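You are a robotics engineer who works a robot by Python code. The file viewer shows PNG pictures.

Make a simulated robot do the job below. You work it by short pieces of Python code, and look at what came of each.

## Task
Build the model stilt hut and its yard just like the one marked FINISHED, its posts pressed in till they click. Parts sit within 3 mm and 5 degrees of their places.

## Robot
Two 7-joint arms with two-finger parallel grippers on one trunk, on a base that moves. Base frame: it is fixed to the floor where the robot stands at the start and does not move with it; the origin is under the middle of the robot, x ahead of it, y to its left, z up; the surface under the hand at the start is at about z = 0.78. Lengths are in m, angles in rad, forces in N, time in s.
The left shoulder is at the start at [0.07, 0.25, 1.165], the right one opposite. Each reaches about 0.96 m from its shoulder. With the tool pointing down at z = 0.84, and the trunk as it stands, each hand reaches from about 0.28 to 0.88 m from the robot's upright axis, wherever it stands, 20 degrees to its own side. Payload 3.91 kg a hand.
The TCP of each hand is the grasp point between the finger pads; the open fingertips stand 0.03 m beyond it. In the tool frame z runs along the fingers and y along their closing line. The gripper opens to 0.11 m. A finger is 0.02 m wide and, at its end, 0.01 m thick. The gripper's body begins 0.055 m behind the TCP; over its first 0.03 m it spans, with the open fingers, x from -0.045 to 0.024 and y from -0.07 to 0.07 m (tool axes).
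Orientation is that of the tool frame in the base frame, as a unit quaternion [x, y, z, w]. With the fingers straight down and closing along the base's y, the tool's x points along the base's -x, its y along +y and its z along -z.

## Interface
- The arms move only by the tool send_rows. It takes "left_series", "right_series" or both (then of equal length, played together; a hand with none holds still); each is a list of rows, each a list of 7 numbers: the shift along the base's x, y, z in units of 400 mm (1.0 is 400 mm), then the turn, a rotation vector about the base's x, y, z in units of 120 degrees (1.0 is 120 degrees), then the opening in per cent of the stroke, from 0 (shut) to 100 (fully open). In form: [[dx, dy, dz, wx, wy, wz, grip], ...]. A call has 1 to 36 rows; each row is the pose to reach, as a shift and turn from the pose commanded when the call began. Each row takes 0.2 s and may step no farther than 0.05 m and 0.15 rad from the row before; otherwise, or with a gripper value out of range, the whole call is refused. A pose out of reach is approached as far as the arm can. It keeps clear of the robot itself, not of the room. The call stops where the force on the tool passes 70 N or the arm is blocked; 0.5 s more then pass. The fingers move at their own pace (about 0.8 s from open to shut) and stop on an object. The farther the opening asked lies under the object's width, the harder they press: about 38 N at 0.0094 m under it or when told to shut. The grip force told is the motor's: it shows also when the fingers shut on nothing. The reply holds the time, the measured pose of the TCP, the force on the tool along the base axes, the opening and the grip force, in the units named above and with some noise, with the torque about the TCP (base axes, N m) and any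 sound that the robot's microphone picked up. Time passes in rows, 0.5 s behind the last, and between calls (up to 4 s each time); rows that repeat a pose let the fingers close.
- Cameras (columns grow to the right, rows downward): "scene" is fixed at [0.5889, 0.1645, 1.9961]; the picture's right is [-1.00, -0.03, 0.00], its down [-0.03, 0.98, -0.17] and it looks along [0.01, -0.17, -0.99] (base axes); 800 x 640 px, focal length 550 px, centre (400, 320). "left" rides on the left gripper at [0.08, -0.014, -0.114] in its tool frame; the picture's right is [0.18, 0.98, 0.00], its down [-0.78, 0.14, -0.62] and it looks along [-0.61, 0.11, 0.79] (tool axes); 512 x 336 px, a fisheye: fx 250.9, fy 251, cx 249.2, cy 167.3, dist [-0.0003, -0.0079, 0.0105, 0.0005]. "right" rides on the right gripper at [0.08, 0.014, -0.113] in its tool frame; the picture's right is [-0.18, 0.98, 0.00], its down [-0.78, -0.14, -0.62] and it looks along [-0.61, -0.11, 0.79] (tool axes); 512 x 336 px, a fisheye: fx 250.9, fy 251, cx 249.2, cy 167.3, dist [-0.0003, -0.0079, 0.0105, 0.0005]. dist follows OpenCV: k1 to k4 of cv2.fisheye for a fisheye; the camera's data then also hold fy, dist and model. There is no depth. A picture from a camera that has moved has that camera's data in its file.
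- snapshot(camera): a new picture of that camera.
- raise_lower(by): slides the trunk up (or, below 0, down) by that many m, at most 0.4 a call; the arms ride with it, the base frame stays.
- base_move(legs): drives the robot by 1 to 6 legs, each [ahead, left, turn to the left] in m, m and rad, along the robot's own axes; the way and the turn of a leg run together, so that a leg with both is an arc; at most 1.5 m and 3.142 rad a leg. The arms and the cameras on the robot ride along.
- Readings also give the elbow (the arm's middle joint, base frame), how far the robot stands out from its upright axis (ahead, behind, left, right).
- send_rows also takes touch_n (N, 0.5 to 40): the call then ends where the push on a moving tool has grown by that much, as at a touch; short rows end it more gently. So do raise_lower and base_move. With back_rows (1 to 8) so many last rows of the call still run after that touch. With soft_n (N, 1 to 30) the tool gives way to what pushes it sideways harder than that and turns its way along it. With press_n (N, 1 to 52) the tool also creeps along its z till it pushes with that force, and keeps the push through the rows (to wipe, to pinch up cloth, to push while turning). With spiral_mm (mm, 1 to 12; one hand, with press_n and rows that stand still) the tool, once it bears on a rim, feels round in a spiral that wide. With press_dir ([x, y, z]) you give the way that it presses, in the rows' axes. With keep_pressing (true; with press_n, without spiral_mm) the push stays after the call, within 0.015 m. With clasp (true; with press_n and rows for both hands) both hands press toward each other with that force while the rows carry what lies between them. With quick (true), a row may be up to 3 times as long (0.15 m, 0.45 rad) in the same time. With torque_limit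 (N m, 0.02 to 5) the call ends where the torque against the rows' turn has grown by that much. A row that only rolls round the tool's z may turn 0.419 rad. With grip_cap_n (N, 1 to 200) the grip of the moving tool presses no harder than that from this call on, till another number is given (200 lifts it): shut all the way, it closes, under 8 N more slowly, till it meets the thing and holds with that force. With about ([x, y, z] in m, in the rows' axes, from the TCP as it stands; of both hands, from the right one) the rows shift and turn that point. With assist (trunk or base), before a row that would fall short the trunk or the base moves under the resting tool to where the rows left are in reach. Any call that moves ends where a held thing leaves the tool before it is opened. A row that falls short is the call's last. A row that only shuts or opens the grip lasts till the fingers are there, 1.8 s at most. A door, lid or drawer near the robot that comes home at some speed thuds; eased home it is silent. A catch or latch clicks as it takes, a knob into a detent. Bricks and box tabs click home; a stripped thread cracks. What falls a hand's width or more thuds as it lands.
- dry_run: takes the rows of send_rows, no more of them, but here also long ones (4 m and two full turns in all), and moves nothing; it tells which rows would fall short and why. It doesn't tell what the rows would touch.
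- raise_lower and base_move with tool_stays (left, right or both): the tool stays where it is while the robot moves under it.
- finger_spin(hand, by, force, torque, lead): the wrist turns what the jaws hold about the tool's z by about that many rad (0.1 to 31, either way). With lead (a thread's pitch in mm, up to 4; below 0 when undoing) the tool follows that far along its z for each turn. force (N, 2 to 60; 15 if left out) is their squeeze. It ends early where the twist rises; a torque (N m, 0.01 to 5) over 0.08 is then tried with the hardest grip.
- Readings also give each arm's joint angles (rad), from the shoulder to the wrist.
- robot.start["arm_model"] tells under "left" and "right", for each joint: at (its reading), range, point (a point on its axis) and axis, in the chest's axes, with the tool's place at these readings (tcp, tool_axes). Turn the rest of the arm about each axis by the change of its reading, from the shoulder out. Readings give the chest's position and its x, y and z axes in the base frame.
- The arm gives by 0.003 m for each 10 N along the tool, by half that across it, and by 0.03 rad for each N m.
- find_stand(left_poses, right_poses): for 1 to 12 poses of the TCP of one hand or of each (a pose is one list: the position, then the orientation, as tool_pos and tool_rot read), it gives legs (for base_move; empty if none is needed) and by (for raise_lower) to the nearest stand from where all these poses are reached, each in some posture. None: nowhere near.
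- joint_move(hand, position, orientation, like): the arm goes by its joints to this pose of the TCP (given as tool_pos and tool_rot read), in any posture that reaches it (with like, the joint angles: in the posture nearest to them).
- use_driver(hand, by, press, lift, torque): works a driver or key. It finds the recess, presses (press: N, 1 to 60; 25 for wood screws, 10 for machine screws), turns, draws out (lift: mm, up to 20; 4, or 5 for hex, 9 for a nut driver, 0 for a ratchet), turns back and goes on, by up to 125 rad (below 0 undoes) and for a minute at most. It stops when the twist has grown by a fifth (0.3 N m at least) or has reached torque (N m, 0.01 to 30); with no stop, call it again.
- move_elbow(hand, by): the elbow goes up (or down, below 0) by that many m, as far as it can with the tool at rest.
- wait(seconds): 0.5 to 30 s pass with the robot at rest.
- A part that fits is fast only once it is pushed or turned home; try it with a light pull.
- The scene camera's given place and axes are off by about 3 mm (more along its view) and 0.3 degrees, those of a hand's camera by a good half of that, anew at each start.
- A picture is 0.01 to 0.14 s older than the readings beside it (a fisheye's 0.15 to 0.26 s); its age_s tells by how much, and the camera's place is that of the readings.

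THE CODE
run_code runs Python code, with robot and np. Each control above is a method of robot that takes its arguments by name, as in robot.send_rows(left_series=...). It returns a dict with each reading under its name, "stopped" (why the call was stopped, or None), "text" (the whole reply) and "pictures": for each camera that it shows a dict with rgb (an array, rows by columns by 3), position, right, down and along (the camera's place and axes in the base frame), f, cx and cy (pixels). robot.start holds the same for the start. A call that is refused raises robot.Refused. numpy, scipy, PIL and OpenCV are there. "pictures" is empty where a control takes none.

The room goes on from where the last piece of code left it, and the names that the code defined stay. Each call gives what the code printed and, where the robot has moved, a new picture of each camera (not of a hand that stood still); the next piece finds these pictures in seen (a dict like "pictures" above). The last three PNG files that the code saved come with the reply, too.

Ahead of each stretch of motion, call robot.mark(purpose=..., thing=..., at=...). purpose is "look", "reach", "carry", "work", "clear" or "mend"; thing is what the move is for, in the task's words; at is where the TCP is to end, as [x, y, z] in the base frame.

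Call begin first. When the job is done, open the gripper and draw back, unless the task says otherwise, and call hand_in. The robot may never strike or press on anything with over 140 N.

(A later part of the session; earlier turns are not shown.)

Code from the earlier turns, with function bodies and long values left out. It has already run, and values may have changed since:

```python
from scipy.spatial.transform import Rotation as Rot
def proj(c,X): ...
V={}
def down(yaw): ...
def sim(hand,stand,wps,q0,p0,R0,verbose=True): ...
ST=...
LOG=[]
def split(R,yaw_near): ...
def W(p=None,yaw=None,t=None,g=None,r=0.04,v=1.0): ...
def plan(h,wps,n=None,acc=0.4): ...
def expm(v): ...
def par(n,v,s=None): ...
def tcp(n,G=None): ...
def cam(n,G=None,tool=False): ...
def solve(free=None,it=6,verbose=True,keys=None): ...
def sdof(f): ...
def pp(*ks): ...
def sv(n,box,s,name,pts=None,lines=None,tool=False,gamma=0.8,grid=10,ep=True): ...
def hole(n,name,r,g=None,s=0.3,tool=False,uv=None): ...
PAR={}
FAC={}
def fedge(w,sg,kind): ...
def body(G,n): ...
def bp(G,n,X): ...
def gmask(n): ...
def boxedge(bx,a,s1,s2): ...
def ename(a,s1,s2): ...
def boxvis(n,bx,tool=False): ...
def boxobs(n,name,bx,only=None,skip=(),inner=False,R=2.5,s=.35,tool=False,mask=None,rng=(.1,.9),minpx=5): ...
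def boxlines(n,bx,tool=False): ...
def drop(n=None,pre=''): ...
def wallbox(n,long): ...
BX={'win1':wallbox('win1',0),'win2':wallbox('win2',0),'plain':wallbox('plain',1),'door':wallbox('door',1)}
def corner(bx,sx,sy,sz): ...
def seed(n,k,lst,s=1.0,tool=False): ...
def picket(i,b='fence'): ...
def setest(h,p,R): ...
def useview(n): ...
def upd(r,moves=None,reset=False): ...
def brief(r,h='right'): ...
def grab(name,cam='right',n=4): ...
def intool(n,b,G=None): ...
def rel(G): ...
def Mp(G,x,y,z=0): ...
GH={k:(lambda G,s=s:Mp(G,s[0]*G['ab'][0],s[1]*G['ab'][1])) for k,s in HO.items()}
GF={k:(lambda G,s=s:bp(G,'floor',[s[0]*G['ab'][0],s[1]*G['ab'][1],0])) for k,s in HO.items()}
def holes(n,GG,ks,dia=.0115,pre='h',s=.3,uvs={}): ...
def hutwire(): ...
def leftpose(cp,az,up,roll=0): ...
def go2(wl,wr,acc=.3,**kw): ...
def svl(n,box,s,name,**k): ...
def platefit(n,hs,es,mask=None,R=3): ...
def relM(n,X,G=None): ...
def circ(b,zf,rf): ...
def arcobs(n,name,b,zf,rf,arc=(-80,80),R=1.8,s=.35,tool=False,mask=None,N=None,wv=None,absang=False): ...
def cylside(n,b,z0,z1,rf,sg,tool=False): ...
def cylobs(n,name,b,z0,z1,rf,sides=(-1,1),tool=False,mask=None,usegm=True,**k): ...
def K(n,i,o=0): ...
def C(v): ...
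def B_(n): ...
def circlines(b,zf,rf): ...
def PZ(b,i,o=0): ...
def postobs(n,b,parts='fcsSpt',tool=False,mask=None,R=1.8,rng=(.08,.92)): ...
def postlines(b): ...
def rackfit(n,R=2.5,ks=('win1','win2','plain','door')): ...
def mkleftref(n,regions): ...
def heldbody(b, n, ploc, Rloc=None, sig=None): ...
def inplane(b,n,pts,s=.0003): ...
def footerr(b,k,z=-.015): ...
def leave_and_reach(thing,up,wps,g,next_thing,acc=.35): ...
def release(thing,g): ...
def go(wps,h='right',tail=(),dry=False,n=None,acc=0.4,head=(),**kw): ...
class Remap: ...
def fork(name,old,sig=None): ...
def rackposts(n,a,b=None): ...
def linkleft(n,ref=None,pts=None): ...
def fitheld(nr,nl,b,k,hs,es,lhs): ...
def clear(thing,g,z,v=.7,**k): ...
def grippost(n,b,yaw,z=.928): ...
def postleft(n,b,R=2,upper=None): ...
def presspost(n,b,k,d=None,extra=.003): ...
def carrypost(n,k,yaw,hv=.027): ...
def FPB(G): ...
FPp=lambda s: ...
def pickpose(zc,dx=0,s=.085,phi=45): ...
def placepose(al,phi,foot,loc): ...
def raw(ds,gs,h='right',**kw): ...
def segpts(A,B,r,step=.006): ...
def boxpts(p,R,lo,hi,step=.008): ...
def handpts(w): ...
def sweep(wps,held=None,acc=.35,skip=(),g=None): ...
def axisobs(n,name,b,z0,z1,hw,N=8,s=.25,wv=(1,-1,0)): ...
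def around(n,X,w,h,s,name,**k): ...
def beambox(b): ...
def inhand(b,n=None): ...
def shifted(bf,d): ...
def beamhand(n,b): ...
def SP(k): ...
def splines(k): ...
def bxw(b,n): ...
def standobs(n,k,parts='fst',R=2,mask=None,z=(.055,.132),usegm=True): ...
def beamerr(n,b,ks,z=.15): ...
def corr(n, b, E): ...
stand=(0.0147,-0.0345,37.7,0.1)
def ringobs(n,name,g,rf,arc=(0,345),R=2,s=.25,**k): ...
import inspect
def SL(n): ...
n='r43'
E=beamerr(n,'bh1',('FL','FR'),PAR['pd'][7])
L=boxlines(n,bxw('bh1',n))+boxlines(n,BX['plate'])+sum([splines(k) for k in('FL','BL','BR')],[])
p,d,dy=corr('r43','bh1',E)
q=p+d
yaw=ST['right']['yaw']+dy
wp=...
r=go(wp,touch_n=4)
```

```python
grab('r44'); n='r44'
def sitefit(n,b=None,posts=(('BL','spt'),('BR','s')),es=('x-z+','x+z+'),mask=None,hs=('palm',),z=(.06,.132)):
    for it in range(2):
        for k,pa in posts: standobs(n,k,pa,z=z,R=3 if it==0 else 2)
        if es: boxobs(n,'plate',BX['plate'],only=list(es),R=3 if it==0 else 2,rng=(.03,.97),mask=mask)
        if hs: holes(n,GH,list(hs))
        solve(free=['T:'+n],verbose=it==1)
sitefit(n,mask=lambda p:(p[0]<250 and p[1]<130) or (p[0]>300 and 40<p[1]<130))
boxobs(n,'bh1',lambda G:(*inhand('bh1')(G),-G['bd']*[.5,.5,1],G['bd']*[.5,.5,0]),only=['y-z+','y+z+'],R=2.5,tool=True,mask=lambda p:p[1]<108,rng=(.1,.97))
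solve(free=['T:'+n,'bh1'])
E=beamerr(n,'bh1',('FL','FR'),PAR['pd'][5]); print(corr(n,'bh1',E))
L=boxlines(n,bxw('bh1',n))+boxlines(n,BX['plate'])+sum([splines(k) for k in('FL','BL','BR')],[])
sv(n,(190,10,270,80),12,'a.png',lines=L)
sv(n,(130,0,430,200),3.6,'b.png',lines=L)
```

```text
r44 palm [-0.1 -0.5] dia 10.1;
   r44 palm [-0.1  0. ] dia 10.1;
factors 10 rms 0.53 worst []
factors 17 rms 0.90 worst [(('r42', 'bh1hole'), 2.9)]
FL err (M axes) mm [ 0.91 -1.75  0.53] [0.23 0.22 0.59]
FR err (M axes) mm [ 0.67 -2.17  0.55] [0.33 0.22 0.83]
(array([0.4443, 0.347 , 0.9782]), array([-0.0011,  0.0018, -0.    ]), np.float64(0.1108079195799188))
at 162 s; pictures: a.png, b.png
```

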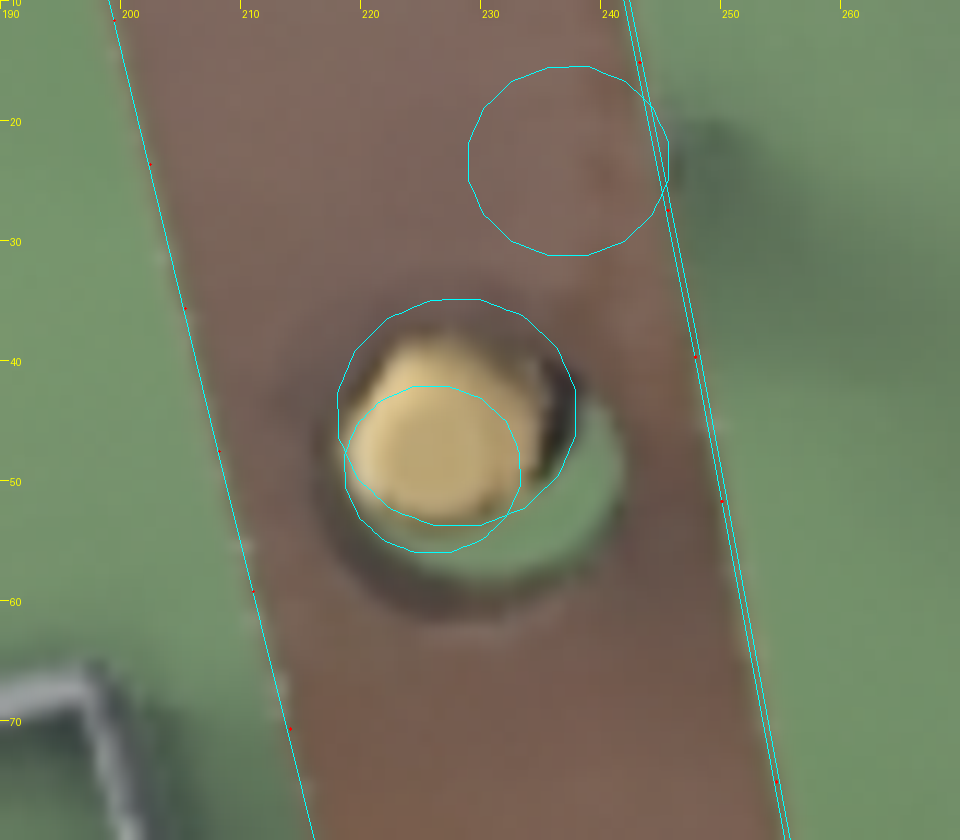

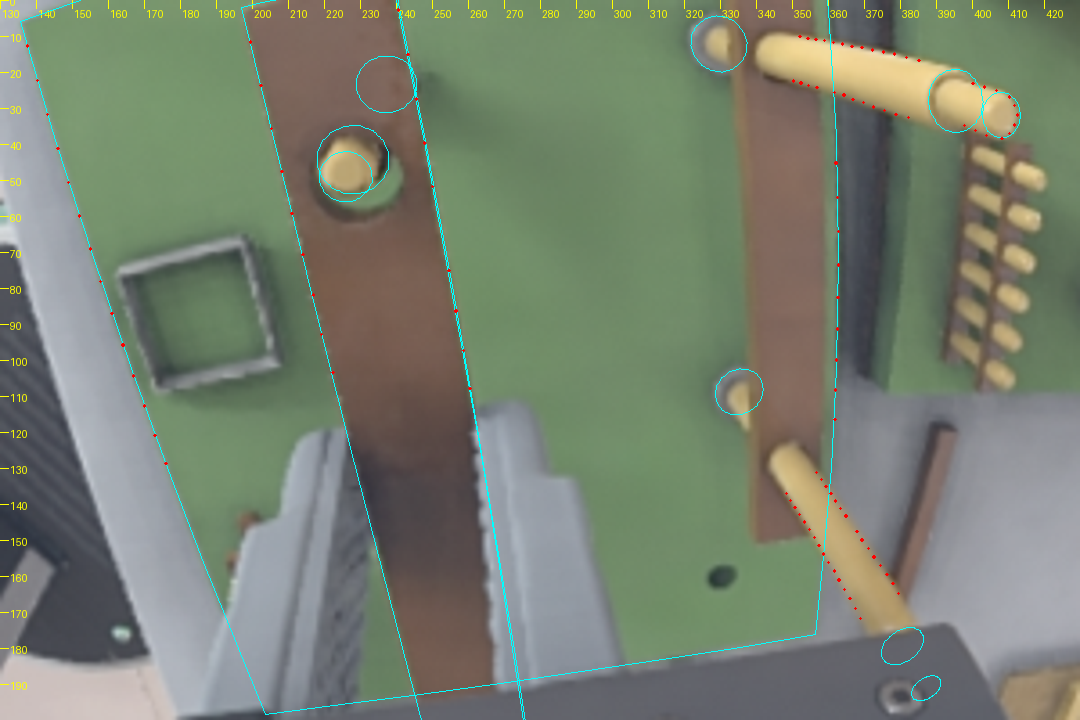

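```python
p,d,dy=corr('r44','bh1',E); d=np.array([-.0007,.0016,0]); q=p+d; yaw=ST['right']['yaw']; t=ST['right']['t']
wp=[W([q[0],q[1],p[2]+.0003],yaw,t=t,v=.03,r=.0003),W([q[0],q[1],0.970],yaw,t=t,v=.05,r=.002),W([q[0],q[1],0.886],yaw,t=t,v=.25,r=.002),W([q[0],q[1],0.876],yaw,t=t,v=.05)]
print(len(plan('right',wp)[0]))
r=go(wp,touch_n=5)
```

```text
17
grip [0, 0, 0, 0, 0, 0, 0, 0, 0, 0, 0, 0, 0, 0, 0, 0, 0]
t 167.5 stop: stopped in row 17 (right hand): the force on the tool changed by as much as was asked; the commanded pose now lies on the row's line, as far along as the tool got | est [0.4436 0.3488 0.8807] -79.54 read [0.4436 0.3488 0.8807] yaw -79.54 tilt [ 0.26 -0.22] 
    F [-0.7, -0.2, 0.1] Tq [-0.02, 0.02, -0.02] w 0.0211 gf 38.6 q [1.363, 0.159, -1.806, 1.415, -1.749, 1.276, 0.215] elb [0.5574, 0.0109, 1.1842]
   > stopped in row 17 (right hand): the force on the tool changed by as much as was asked; the commanded pose now lies on the row's line, as far along as the tool got
at 168 s; pictures: scene, right
```

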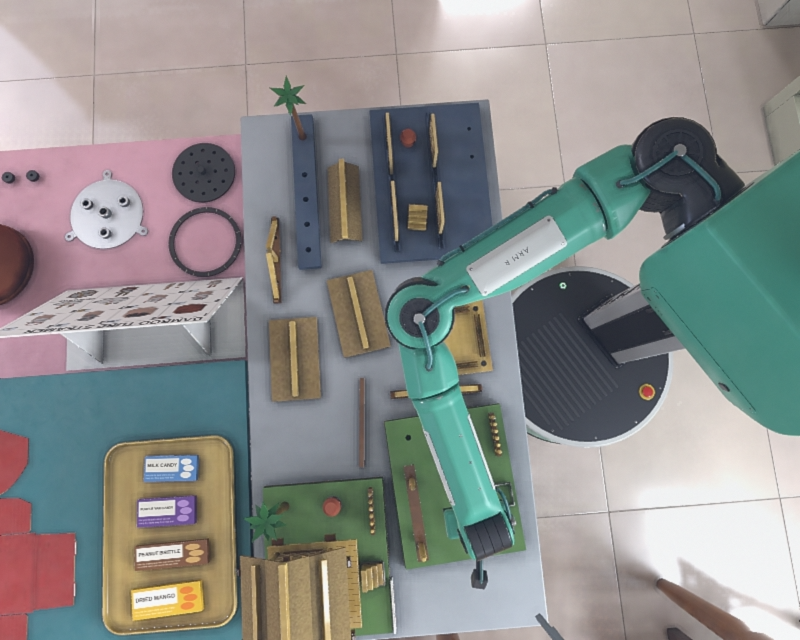

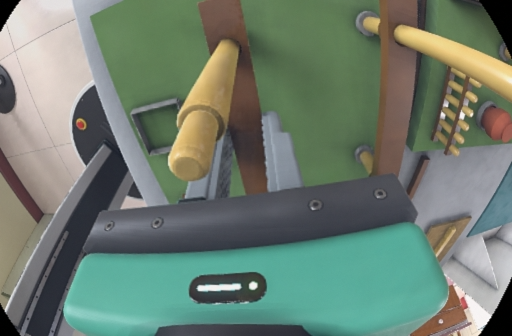

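```python
grab('r45'); grab('l45','left')
print(PAR['floor'], GF if not callable(GF) else GF)
print([k for k in FAC if 'floor' in k[1] or k[1].startswith('f')][:60])
print({n:(tcp(n)[0].round(3)) for n in('r3','r34','r35','r41','r42')})
sv('r42',(300,20,500,220),5,'a.png',ep=False)
sv('r41',(250,0,470,200),5,'b.png',ep=False)
svl('l45',(100,60,400,280),3.5,'c.png')
```

```text
[ 0.466  -0.0012  0.7848 -0.     -0.      3.295 ] {'FR': <function <lambda> at 0x7fc3acbf79c0>, 'BR': <function <lambda> at 0x7fc3acbf7a60>, 'BL': <function <lambda> at 0x7fc3acbf76a0>, 'FL': <function <lambda> at 0x7fc3acbf7600>}
[('r1', 'f-1end'), ('r1', 'f-1tip'), ('r1', 'f1end'), ('r1', 'f1tip'), ('right0', 'f-1end'), ('right0', 'f-1tip'), ('right0', 'f1end'), ('right0', 'f1tip'), ('r1', 'fence0'), ('r1', 'fence2'), ('r1', 'fence3'), ('r1', 'fence4'), ('r1', 'fence5'), ('right0', 'fence0'), ('right0', 'fence2'), ('right0', 'fence3'), ('right0', 'fence4'), ('right0', 'fence5'), ('s1', 'fence0'), ('s1', 'fence2'), ('s1', 'fence3'), ('s1', 'fence4'), ('s1', 'fence5'), ('r2', 'fence0'), ('scene0', 'flFR'), ('scene0', 'flBR'), ('scene0', 'flBL'), ('scene0', 'flFL'), ('right0', 'flFR'), ('right0', 'flBR'), ('right0', 'flBL'), ('right0', 'flFL'), ('r3', 'flBR'), ('r3', 'flFL'), ('s22', 'fpfl'), ('s22', 'fptop'), ('r24', 'fpfl'), ('r24', 'fptop'), ('s22', 'fps-1'), ('s22', 'fps+1'), ('r24', 'fps-1'), ('r24', 'fps+1'), ('r19', 'fps-1'), ('r19', 'fps+1'), ('r27', 'fps-1'), ('r27', 'fps+1'), ('r27', 'fpl-1'), ('r27', 'fpl+1'), ('c', 'fpz0'), ('c', 'fpz'), ('r28', 'fps-1'), ('r28', 'fps+1'), ('r28', 'fpl-1'), ('r28', 'fpl+1'), ('r34', 'flFR'), ('r34', 'flFL'), ('r34', 'flBL'), ('r41', 'flFR'), ('r41', 'flBR'), ('r41', 'flBL')]
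{'r3': array([ 0.445, -0.05 ,  0.963]), 'r34': array([0.433, 0.066, 0.974]), 'r35': array([ 0.921, -0.353,  0.859]), 'r41': array([ 0.473, -0.132,  0.843]), 'r42': array([ 0.474, -0.13 ,  0.813])}
at 168 s; pictures: a.png, b.png, c.png
```

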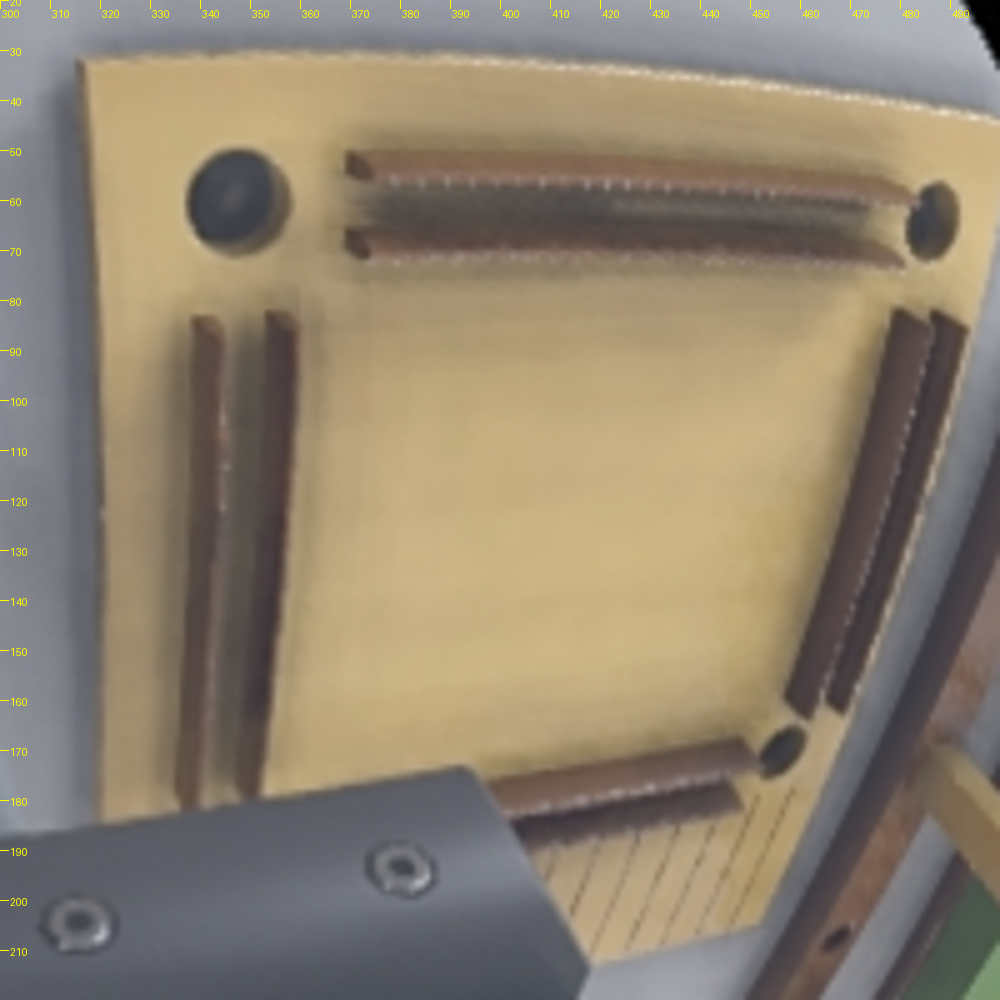

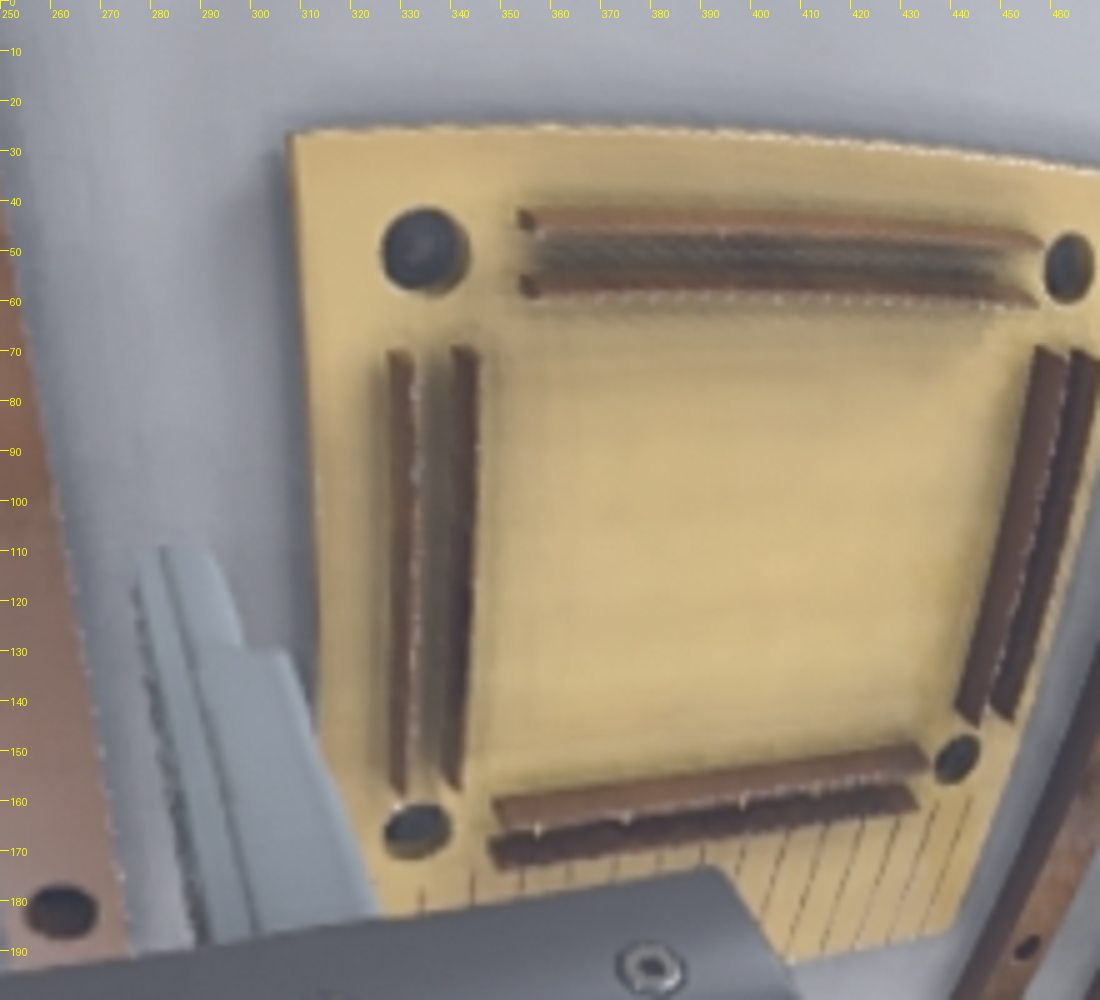

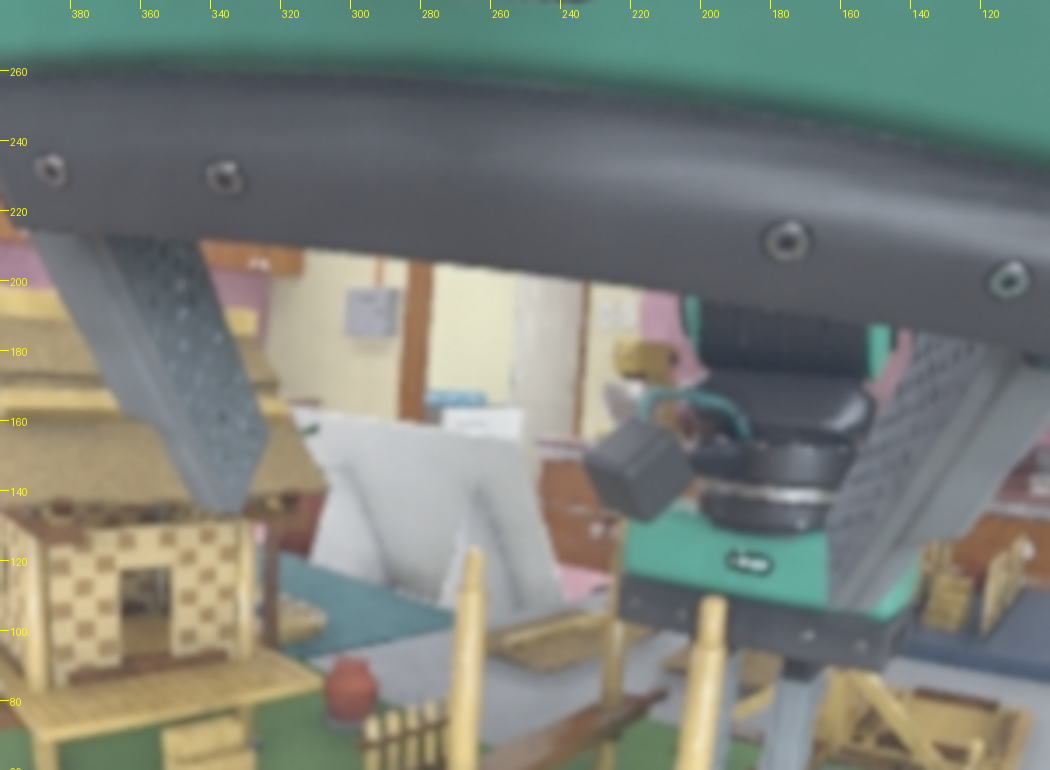

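```python
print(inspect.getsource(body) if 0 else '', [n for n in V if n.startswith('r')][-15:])
par('rail',[.0037,.0062,.006,.049,.039],[.002,.002,.003,.005,.005])
par('fld',[-.103,.070,.080,.004],[.005,.005,.005,.002])
def railbx(fr,side,s):
    # side F/B (along Y) or L/R (along X); s=+1 outer, -1 inner
    def f(G):
        p,Q=fr(G); g,o,h,ly,lx=G['rail']
        if side in'FB':
            sg=1 if side=='B' else -1; c=sg*G['ab'][0]; a,b=sorted([c+sg*s*g,c+sg*s*o]) if 0 else ((c+g,c+o) if sg*s>0 else (c-o,c-g))
            return p,Q,np.array([a,-ly,0]),np.array([b,ly,h])
        sg=1 if side=='L' else -1; c=sg*G['ab'][1]; a,b=((c+g,c+o) if sg*s>0 else (c-o,c-g))
        return p,Q,np.array([-lx,a,0]),np.array([lx,b,h])
    return f
def floorbx(fr): return lambda G:(*fr(G),np.array([G['fld'][0],-G['fld'][2],-G['fld'][3]]),np.array([G['fld'][1],G['fld'][2],0]))
FLW=lambda G:body(G,'floor')
def floorlines(n,fr):
    L=boxlines(n,floorbx(fr))
    for sd in'FBLR':
        for s in(1,-1): L+=boxlines(n,railbx(fr,sd,s))
    return L
sv('r42',(300,20,500,220),5,'a.png',ep=False,lines=floorlines('r42',FLW))
sv('r41',(290,10,490,210),5,'b.png',ep=False,lines=floorlines('r41',FLW))
sv('r34',(0,0,300,220),3.5,'c.png',ep=False,lines=floorlines('r34',FLW))
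```

```text
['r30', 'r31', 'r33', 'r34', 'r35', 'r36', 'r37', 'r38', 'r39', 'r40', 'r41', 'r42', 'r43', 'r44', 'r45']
at 168 s; pictures: a.png, b.png, c.png
```

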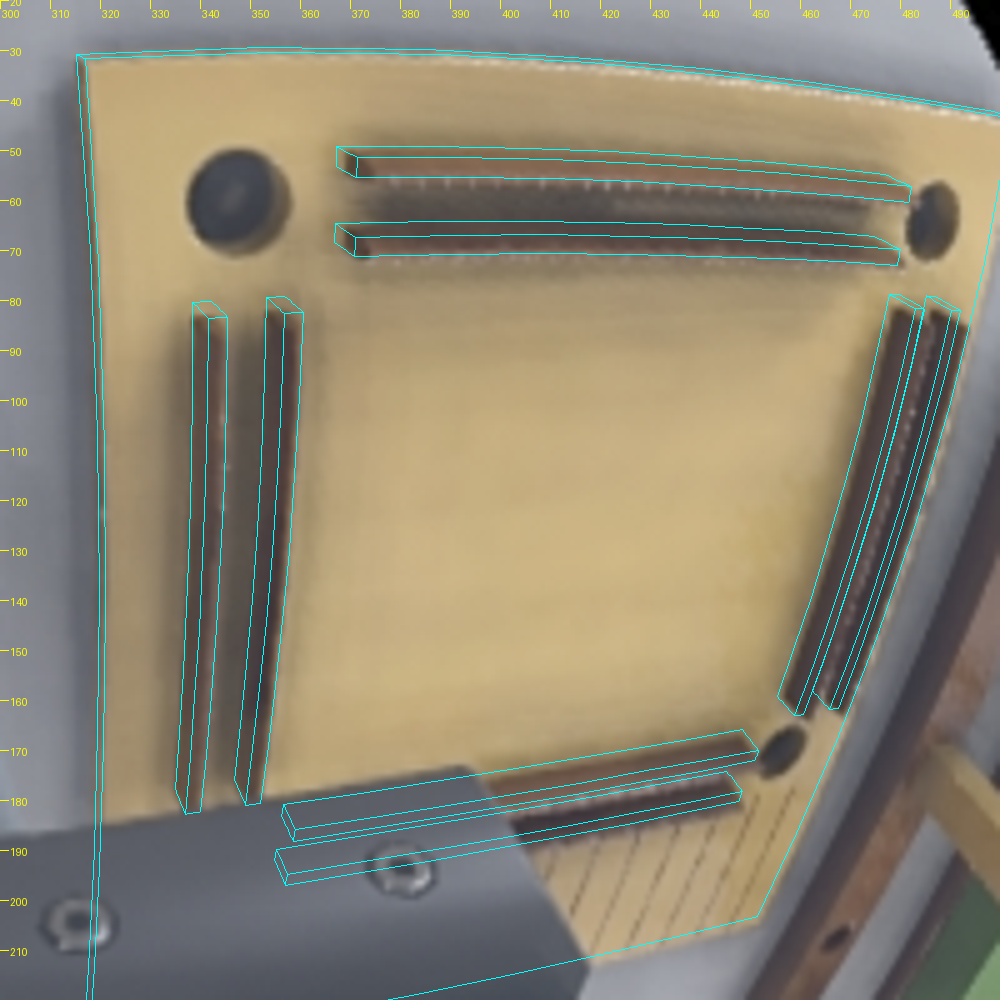

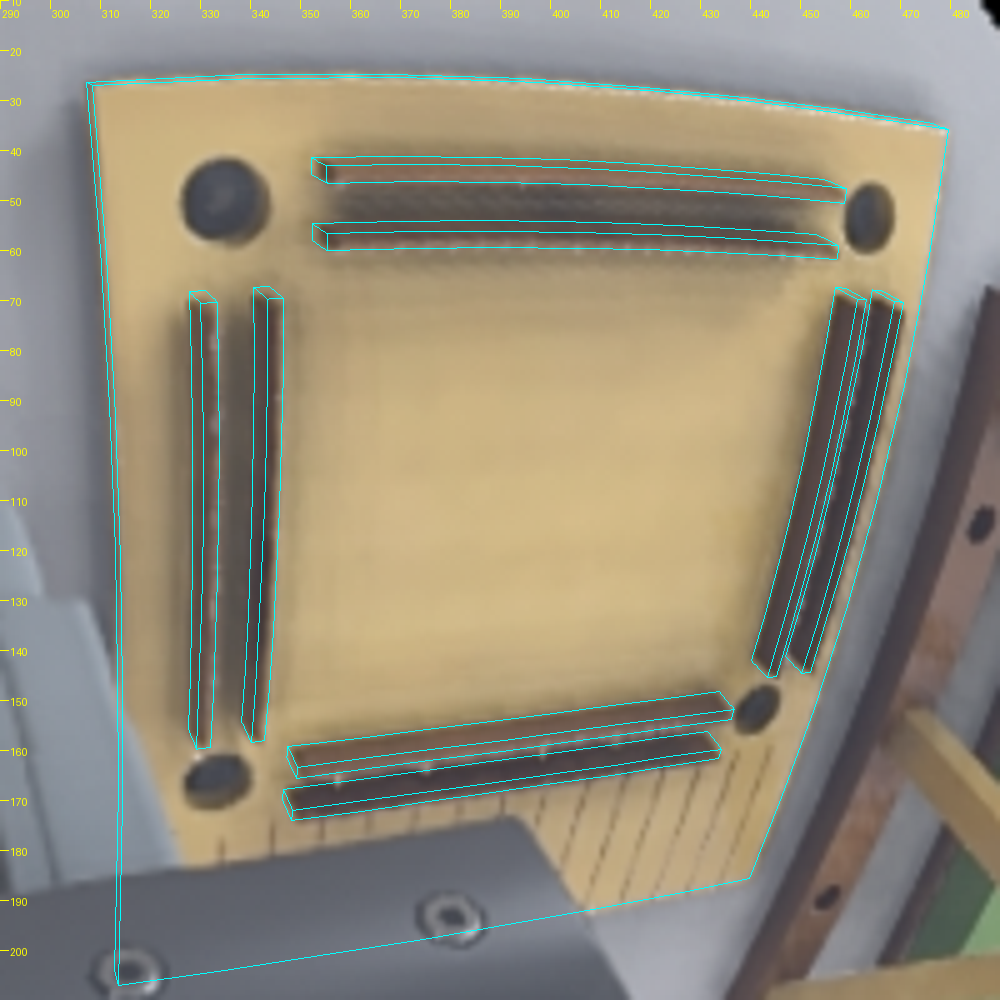

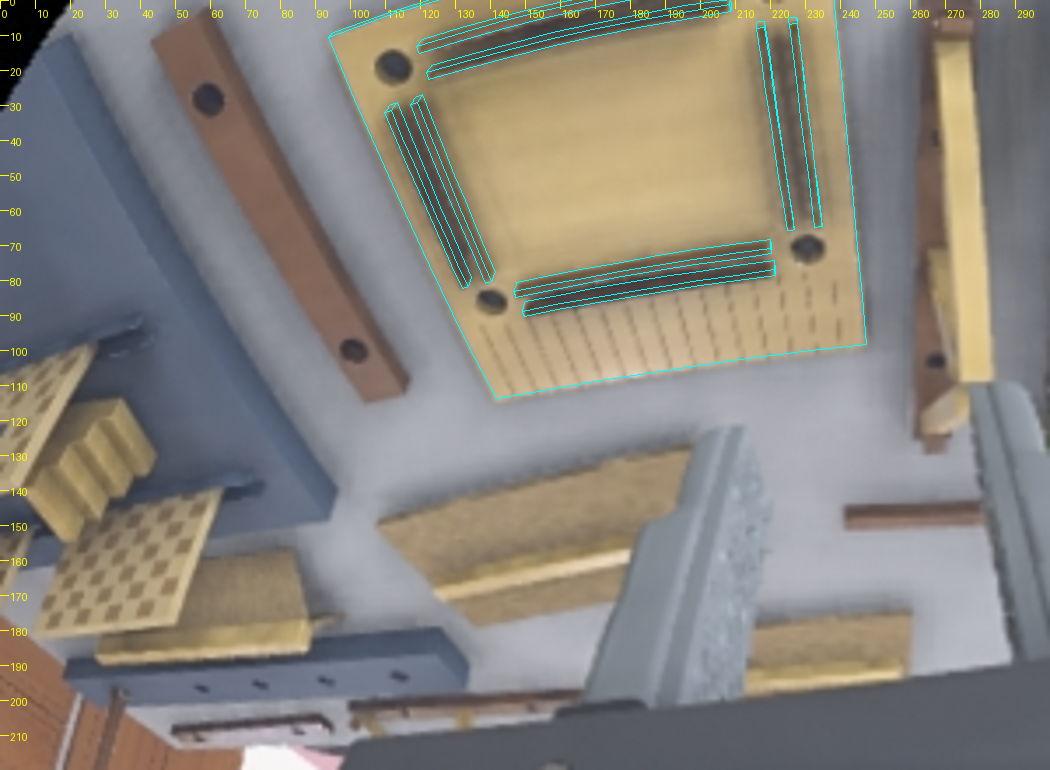

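```python
FY=np.degrees(PAR['floor'][5]); pk=bp(PAR,'floor',[-PAR['ab'][0],0,0]); print(FY,pk)
yp=FY-90-360
p=ST['right']['p']
wp=[W([p[0],p[1],0.95],ST['right']['yaw'],g=34,v=.8,r=.01),W([p[0],p[1]-.005,1.02],-100,g=34,r=.025),W([0.49,0.14,1.02],-190,g=30,r=.06),W([pk[0],pk[1],0.91],yp,g=28,r=.04),W([pk[0],pk[1],0.83],yp,g=28,v=.6)]
go(wp,dry=True,head=[34],acc=.45); sweep(wp,g=.03)
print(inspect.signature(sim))
print(robot.start['arm_model']['right'].keys() if isinstance(robot.start['arm_model']['right'],dict) else robot.start['arm_model']['right'][-1])
```

```text
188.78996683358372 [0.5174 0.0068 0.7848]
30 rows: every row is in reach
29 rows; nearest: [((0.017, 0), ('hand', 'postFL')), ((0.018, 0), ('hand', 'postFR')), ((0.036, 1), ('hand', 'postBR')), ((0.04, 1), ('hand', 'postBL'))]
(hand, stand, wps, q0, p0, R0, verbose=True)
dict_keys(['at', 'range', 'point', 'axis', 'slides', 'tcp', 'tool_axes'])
at 168 s; pictures: scene
```

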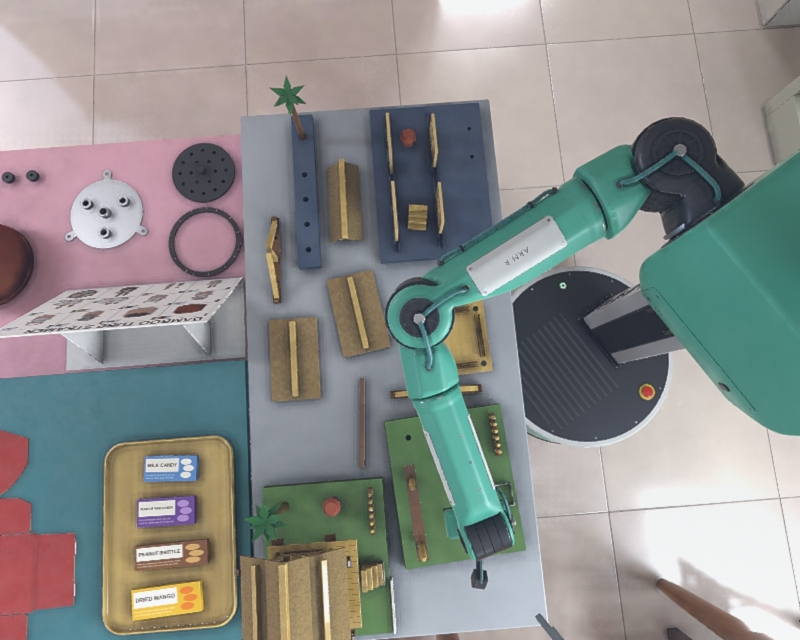

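```python
print(robot.start['arm_model']['right']['range'])
res=sim('right',stand,[('a',np.array([0.49,0.14,1.02]),down(-190)),('pk',np.r_[pk[:2],.83],down(yp))],np.array(LOG[-1]['right_joint angles']),ST['right']['p'],ST['right']['R'])
```

```text
[[-1.15192, 2.96706], [-0.40143, 2.56563], [-2.56563, 2.56563], [0.03491, 2.51327], [-2.86234, 2.86234], [-2.00713, 2.00713], [-3.00197, 3.00197]]
  a        [ 1.5   0.74 -1.65  2.06 -1.67  1.49  2.16] err 0.0000 elbow [ 0.62 -0.21  1.24]
  pk       [ 0.42  0.91 -0.89  2.05 -2.26  1.56  2.98] err 0.0000 elbow [ 0.5  -0.36  1.04]
at 168 s; pictures: none, as the robot has not moved
```

```python
robot.mark(purpose='clear',thing='front beam',at=[float(p[0]),float(p[1]),0.96])
r=go([W([p[0],p[1],0.96],ST['right']['yaw'],g=34,v=.8)],head=[34],acc=.5)
p=ST['right']['p']
wp=[W([p[0],p[1]-.005,1.02],-100,g=34,r=.025),W([0.49,0.14,1.02],-190,g=30,r=.06),W([pk[0],pk[1],0.91],yp,g=28,r=.04),W([pk[0],pk[1],0.83],yp,g=28,v=.6)]
go(wp,dry=True,acc=.45); sweep(wp,g=.03)
robot.mark(purpose='reach',thing='floor',at=[float(pk[0]),float(pk[1]),0.816])
r=go(wp,acc=.45); grab('r46')
```

```text
grip [34, 34, 34, 34, 34]
t 169.1 stop: None | est [0.4436 0.3488 0.96  ] -79.54 read [0.444  0.348  0.9605] yaw -79.54 tilt [ 0.26 -0.22] 
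    F [-0.3, 0.4, -0.1] Tq [0.0, 0.0, -0.02] w 0.0379 gf 0.0 q [1.468, 0.192, -1.738, 1.51, -1.672, 1.375, 0.243] elb [0.5703, 0.0034, 1.2262]
27 rows: every row is in reach
28 rows; nearest: [((0.027, 8), ('hand', 'postFR')), ((0.041, 2), ('hand', 'postFL'))]
grip [34, 34, 34, 34, 34, 33, 33, 32, 32, 32, 31, 31, 31, 30, 30, 30, 30, 29, 29, 29, 29, 28, 28, 28, 28, 28, 28]
t 175.7 stop: None | est [0.5174 0.0068 0.83  ] -261.21 read [0.5165 0.0073 0.8313] yaw -261.08 tilt [ 0.5  -0.12] 
    F [-0.4, 1.1, 0.9] Tq [0.01, 0.02, -0.03] w 0.0315 gf 0.1 q [0.405, 0.916, -0.888, 2.072, -2.278, 1.552, 2.993] elb [0.4982, -0.3678, 1.0401]
at 176 s; pictures: scene, right
```

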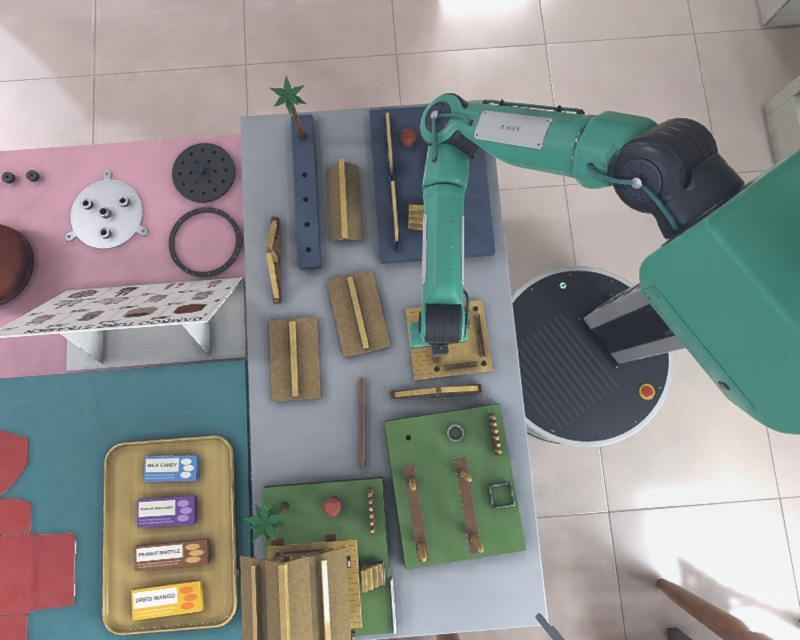

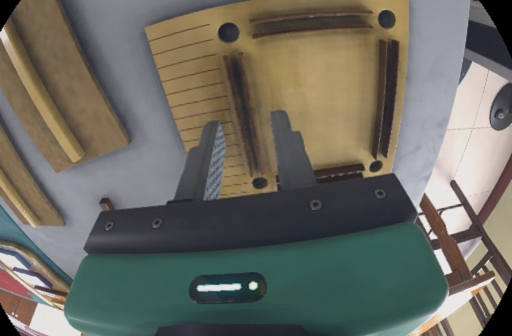

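```python
n='r46'
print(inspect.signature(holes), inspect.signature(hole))
print([(k,type(FAC[k])) for k in FAC if k[0]=='r41'])
print([k for k in PAR if not k.startswith('T:')])
print(PAR['hr'])
sv(n,(140,0,420,200),4,'a.png',lines=floorlines(n,FLW),pts=[GF[k](PAR) for k in GF])
```

```text
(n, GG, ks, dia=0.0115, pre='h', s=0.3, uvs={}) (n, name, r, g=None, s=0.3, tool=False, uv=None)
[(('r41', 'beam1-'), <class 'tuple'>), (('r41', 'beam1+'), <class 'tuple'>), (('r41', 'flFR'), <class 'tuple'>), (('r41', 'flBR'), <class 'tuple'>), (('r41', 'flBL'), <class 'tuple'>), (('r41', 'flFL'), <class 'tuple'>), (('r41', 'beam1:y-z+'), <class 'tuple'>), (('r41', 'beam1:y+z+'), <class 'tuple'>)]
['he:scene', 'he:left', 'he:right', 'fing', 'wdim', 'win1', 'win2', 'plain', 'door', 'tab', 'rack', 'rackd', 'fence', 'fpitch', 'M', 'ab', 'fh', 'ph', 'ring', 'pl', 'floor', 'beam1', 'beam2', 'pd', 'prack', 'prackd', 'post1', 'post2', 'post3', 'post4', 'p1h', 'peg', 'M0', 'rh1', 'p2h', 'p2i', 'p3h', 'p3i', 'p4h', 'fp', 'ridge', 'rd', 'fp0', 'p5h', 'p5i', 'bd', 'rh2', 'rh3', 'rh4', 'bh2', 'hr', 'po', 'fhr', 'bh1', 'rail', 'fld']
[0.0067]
at 176 s; pictures: a.png
```

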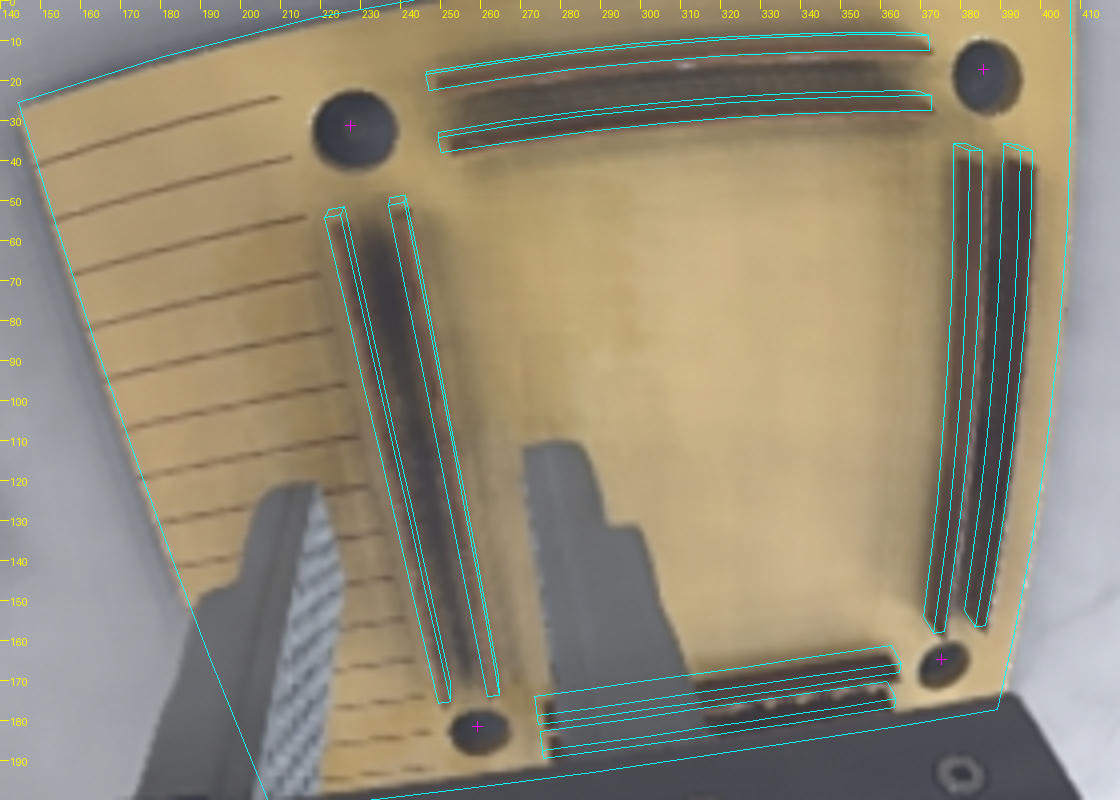

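```python
n='r46'
for it in range(2):
    for k in GF: ringobs(n,'fl'+k,GF[k],K('fhr',0),R=2.5,s=.3)
    solve(free=['T:'+n,'fhr'])
pp('fhr'); p,R=tcp(n); print(p, R.T@(bp(PAR,'floor',[-PAR['ab'][0],0,0])-p), split(R,-261))
sv(n,(140,0,420,200),4,'a.png',lines=floorlines(n,FLW))
```

```text
factors 8 rms 0.85 worst [(('r41', 'flBL'), 1.5)]
factors 8 rms 0.79 worst []
  fhr [0.0066] +- [0.05]
[0.5169 0.0056 0.8302] [-0.0008 -0.0005  0.0454] (np.float64(-261.1098744789574), array([ 0.0079, -0.0038,  0.    ]))
at 176 s; pictures: a.png
```

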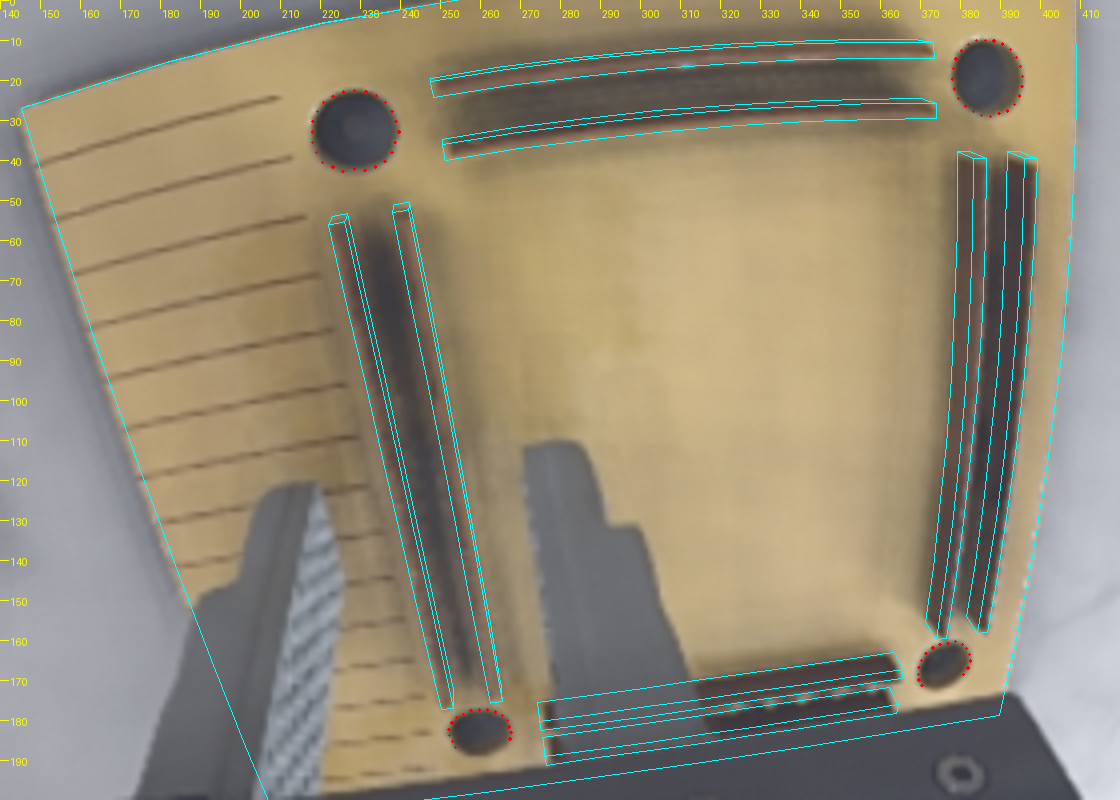

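```python
useview('r46'); p=ST['right']['p']; t=ST['right']['t']; yaw=ST['right']['yaw']
r=go([W([p[0]+.0003,p[1]+.0005,p[2]-.011],yaw,t=t,g=22,v=.12,r=.002),W([p[0]+.0003,p[1]+.0005,p[2]-.0162],yaw,t=t,g=22,v=.03)],touch_n=2.5)
r=raw([[0,0,0]],[0])
grab('r47'); n='r47'
for it in range(2):
    for k in ('FL','BL','BR'): ringobs(n,'fl'+k,GF[k],K('fhr',0),R=3,s=.3)
    solve(free=['T:'+n])
p,R=tcp(n); print(p, R.T@(bp(PAR,'floor',[-PAR['ab'][0],0,0])-p), split(R,-261))
sv(n,(130,0,440,220),3.6,'a.png',lines=floorlines(n,FLW))
```

```text
grip [26, 23, 22, 22, 22, 22]
t 177.7 stop: stopped in row 6 (right hand): the force on the tool changed by as much as was asked; the commanded pose now lies on the row's line, as far along as the tool got | est [0.5184 0.0081 0.8171] -261.08 read [0.5184 0.0081 0.8171] yaw -261.08 tilt [ 0.34 -0.14] 
    F [-0.2, 1.0, 0.1] Tq [0.01, 0.0, 0.02] w 0.024 gf 0.1 q [0.394, 0.901, -0.899, 2.04, -2.297, 1.531, 2.981] elb [0.4975, -0.3659, 1.0346]
   > stopped in row 6 (right hand): the force on the tool changed by as much as was asked; the commanded pose now lies on the row's line, as far along as the tool got
t 178.2 stop: None | est [0.5184 0.0081 0.8171] -261.08 read [0.5187 0.0086 0.8171] yaw -261.08 tilt [ 0.34 -0.14] 
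    F [-0.1, -1.1, 2.0] Tq [0.04, -0.01, -0.04] w 0.0123 gf 37.7 q [0.394, 0.899, -0.899, 2.037, -2.295, 1.532, 2.979] elb [0.4984, -0.3649, 1.0341]
factors 3 rms 1.10 worst []
no arc r47 flBR
factors 2 rms 0.92 worst []
[0.5174 0.0083 0.8154] [0.0016 0.0003 0.0305] (np.float64(-261.1833662681121), array([ 0.0055, -0.003 ,  0.    ]))
at 178 s; pictures: scene, right, a.png
```

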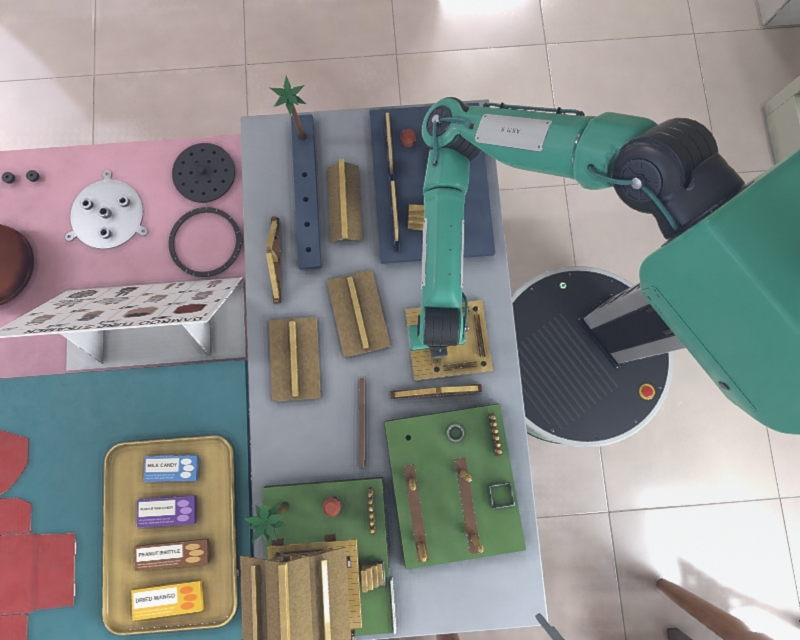

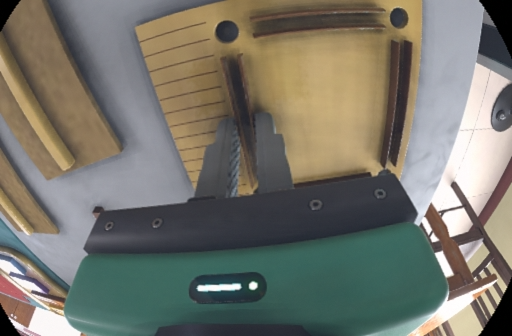

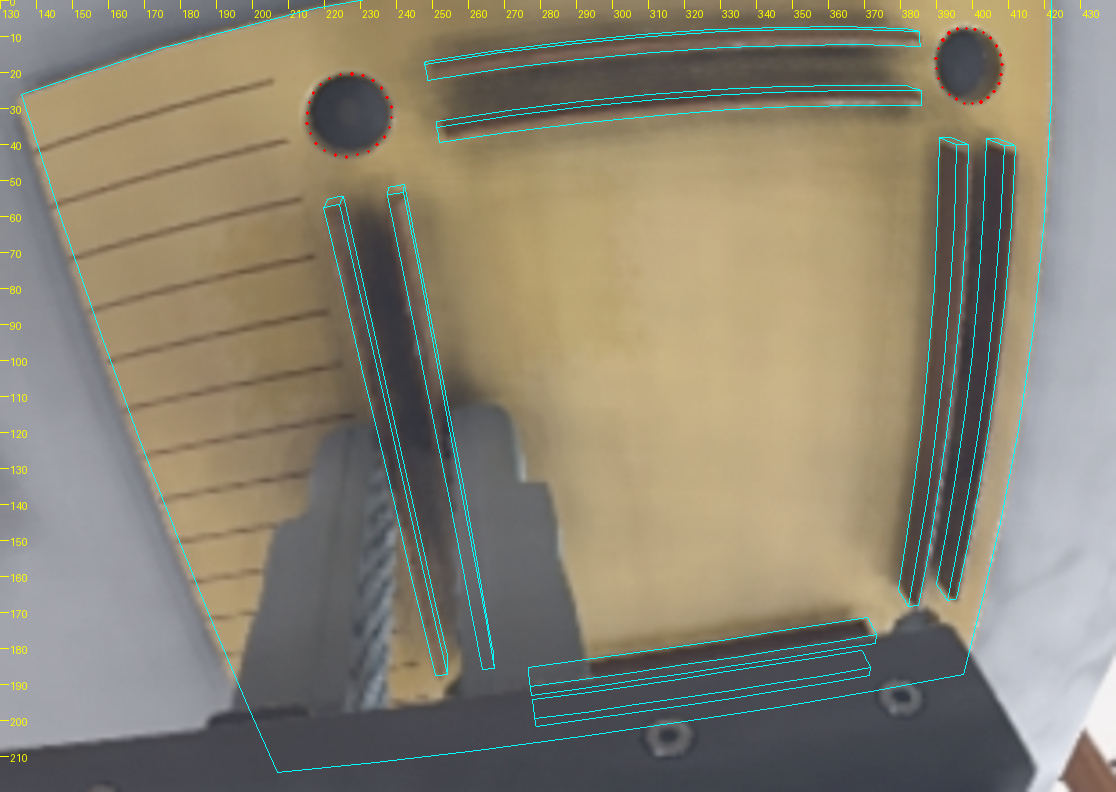

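```python
R0S={}
def inh(b,n=None):
    def f(G):
        x=G[b]; Rl=expm(x[3:])@R0S[b]
        if n is None: return x[:3],Rl
        p,R=tcp(n,G); return p+R@x[:3],R@Rl
    return f
def takein(b,n,fr,sig=(.003,.003,.003,.03,.03,.03)):
    p,R=tcp(n); o,Q=fr(PAR); Rl=R.T@Q; R0=np.round(Rl); 
    if abs(np.linalg.det(R0)-1)>.01 or np.abs(R0-Rl).max()>.2: R0=Rl
    R0S[b]=R0; par(b,np.r_[R.T@(o-p),Rot.from_matrix(Rl@R0.T).as_rotvec()],list(sig)); print(b,PAR[b],R0.round(2).tolist())
takein('flh','r47',FLW)
def target(b,o,Q,yawhint):
    # tool pose that puts held body b at (o,Q)
    x,Rl=inh(b)(PAR); R=Q@Rl.T; p=o-R@x; yaw,t=split(R,yawhint); return p,yaw,t
QM=body(PAR,'M')[1]
cenP=np.mean([shifted(SP(k),[0,0,.15])(PAR)[0] for k in GF],0); print(cenP,[relM(shifted(SP(k),[0,0,.14]))(PAR) if 0 else (QM.T@(shifted(SP(k),[0,0,.141])(PAR)[0]-PAR['M'][:3])*1000).round(2) for k in GF])
tg,ty,tt=target('flh',np.r_[cenP[:2],.961+.007+.004],QM,-80); print(tg,ty,tt)
useview('r47'); p=ST['right']['p']
wp=[W([p[0],p[1],0.86],ST['right']['yaw'],v=.4,r=.02),W([p[0],p[1],0.95],-245,v=.9,r=.05),W([0.49,0.12,1.035],-160,r=.07),W([tg[0],tg[1]-.03,1.03],ty,r=.025),W(tg,ty,v=.35)]
held=np.array([[y,x+.052,0.032,0.004] for x in np.linspace(-.103,.07,15) for y in np.linspace(-.08,.08,14)])
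go(wp,dry=True,acc=.3); sweep(wp,held,g=.012,acc=.3)
```

```text
flh [ 0.0016  0.0523  0.0303 -0.0038  0.0049  0.0005] [[-0.0, 1.0, -0.0], [1.0, 0.0, -0.0], [-0.0, -0.0, -1.0]]
[0.4959 0.351  0.9549] [array([-52.08, -61.97, 141.  ]), array([ 52.01, -61.49, 141.  ]), array([ 52.15,  62.22, 141.  ]), array([-51.93,  61.49, 141.  ])]
[0.4448 0.3401 1.0025] -79.51569427507516 [-0.0055  0.0028  0.    ]
29 rows: every row is in reach
29 rows; nearest: [((0.004, 28), ('held', 'postFR')), ((0.005, 28), ('held', 'postFL')), ((0.006, 28), ('held', 'postBL')), ((0.006, 28), ('held', 'postBR')), ((0.01, 3), ('held', 'truss1')), ((0.036, 25), ('hand', 'postFR'))]
at 178 s; pictures: scene
```

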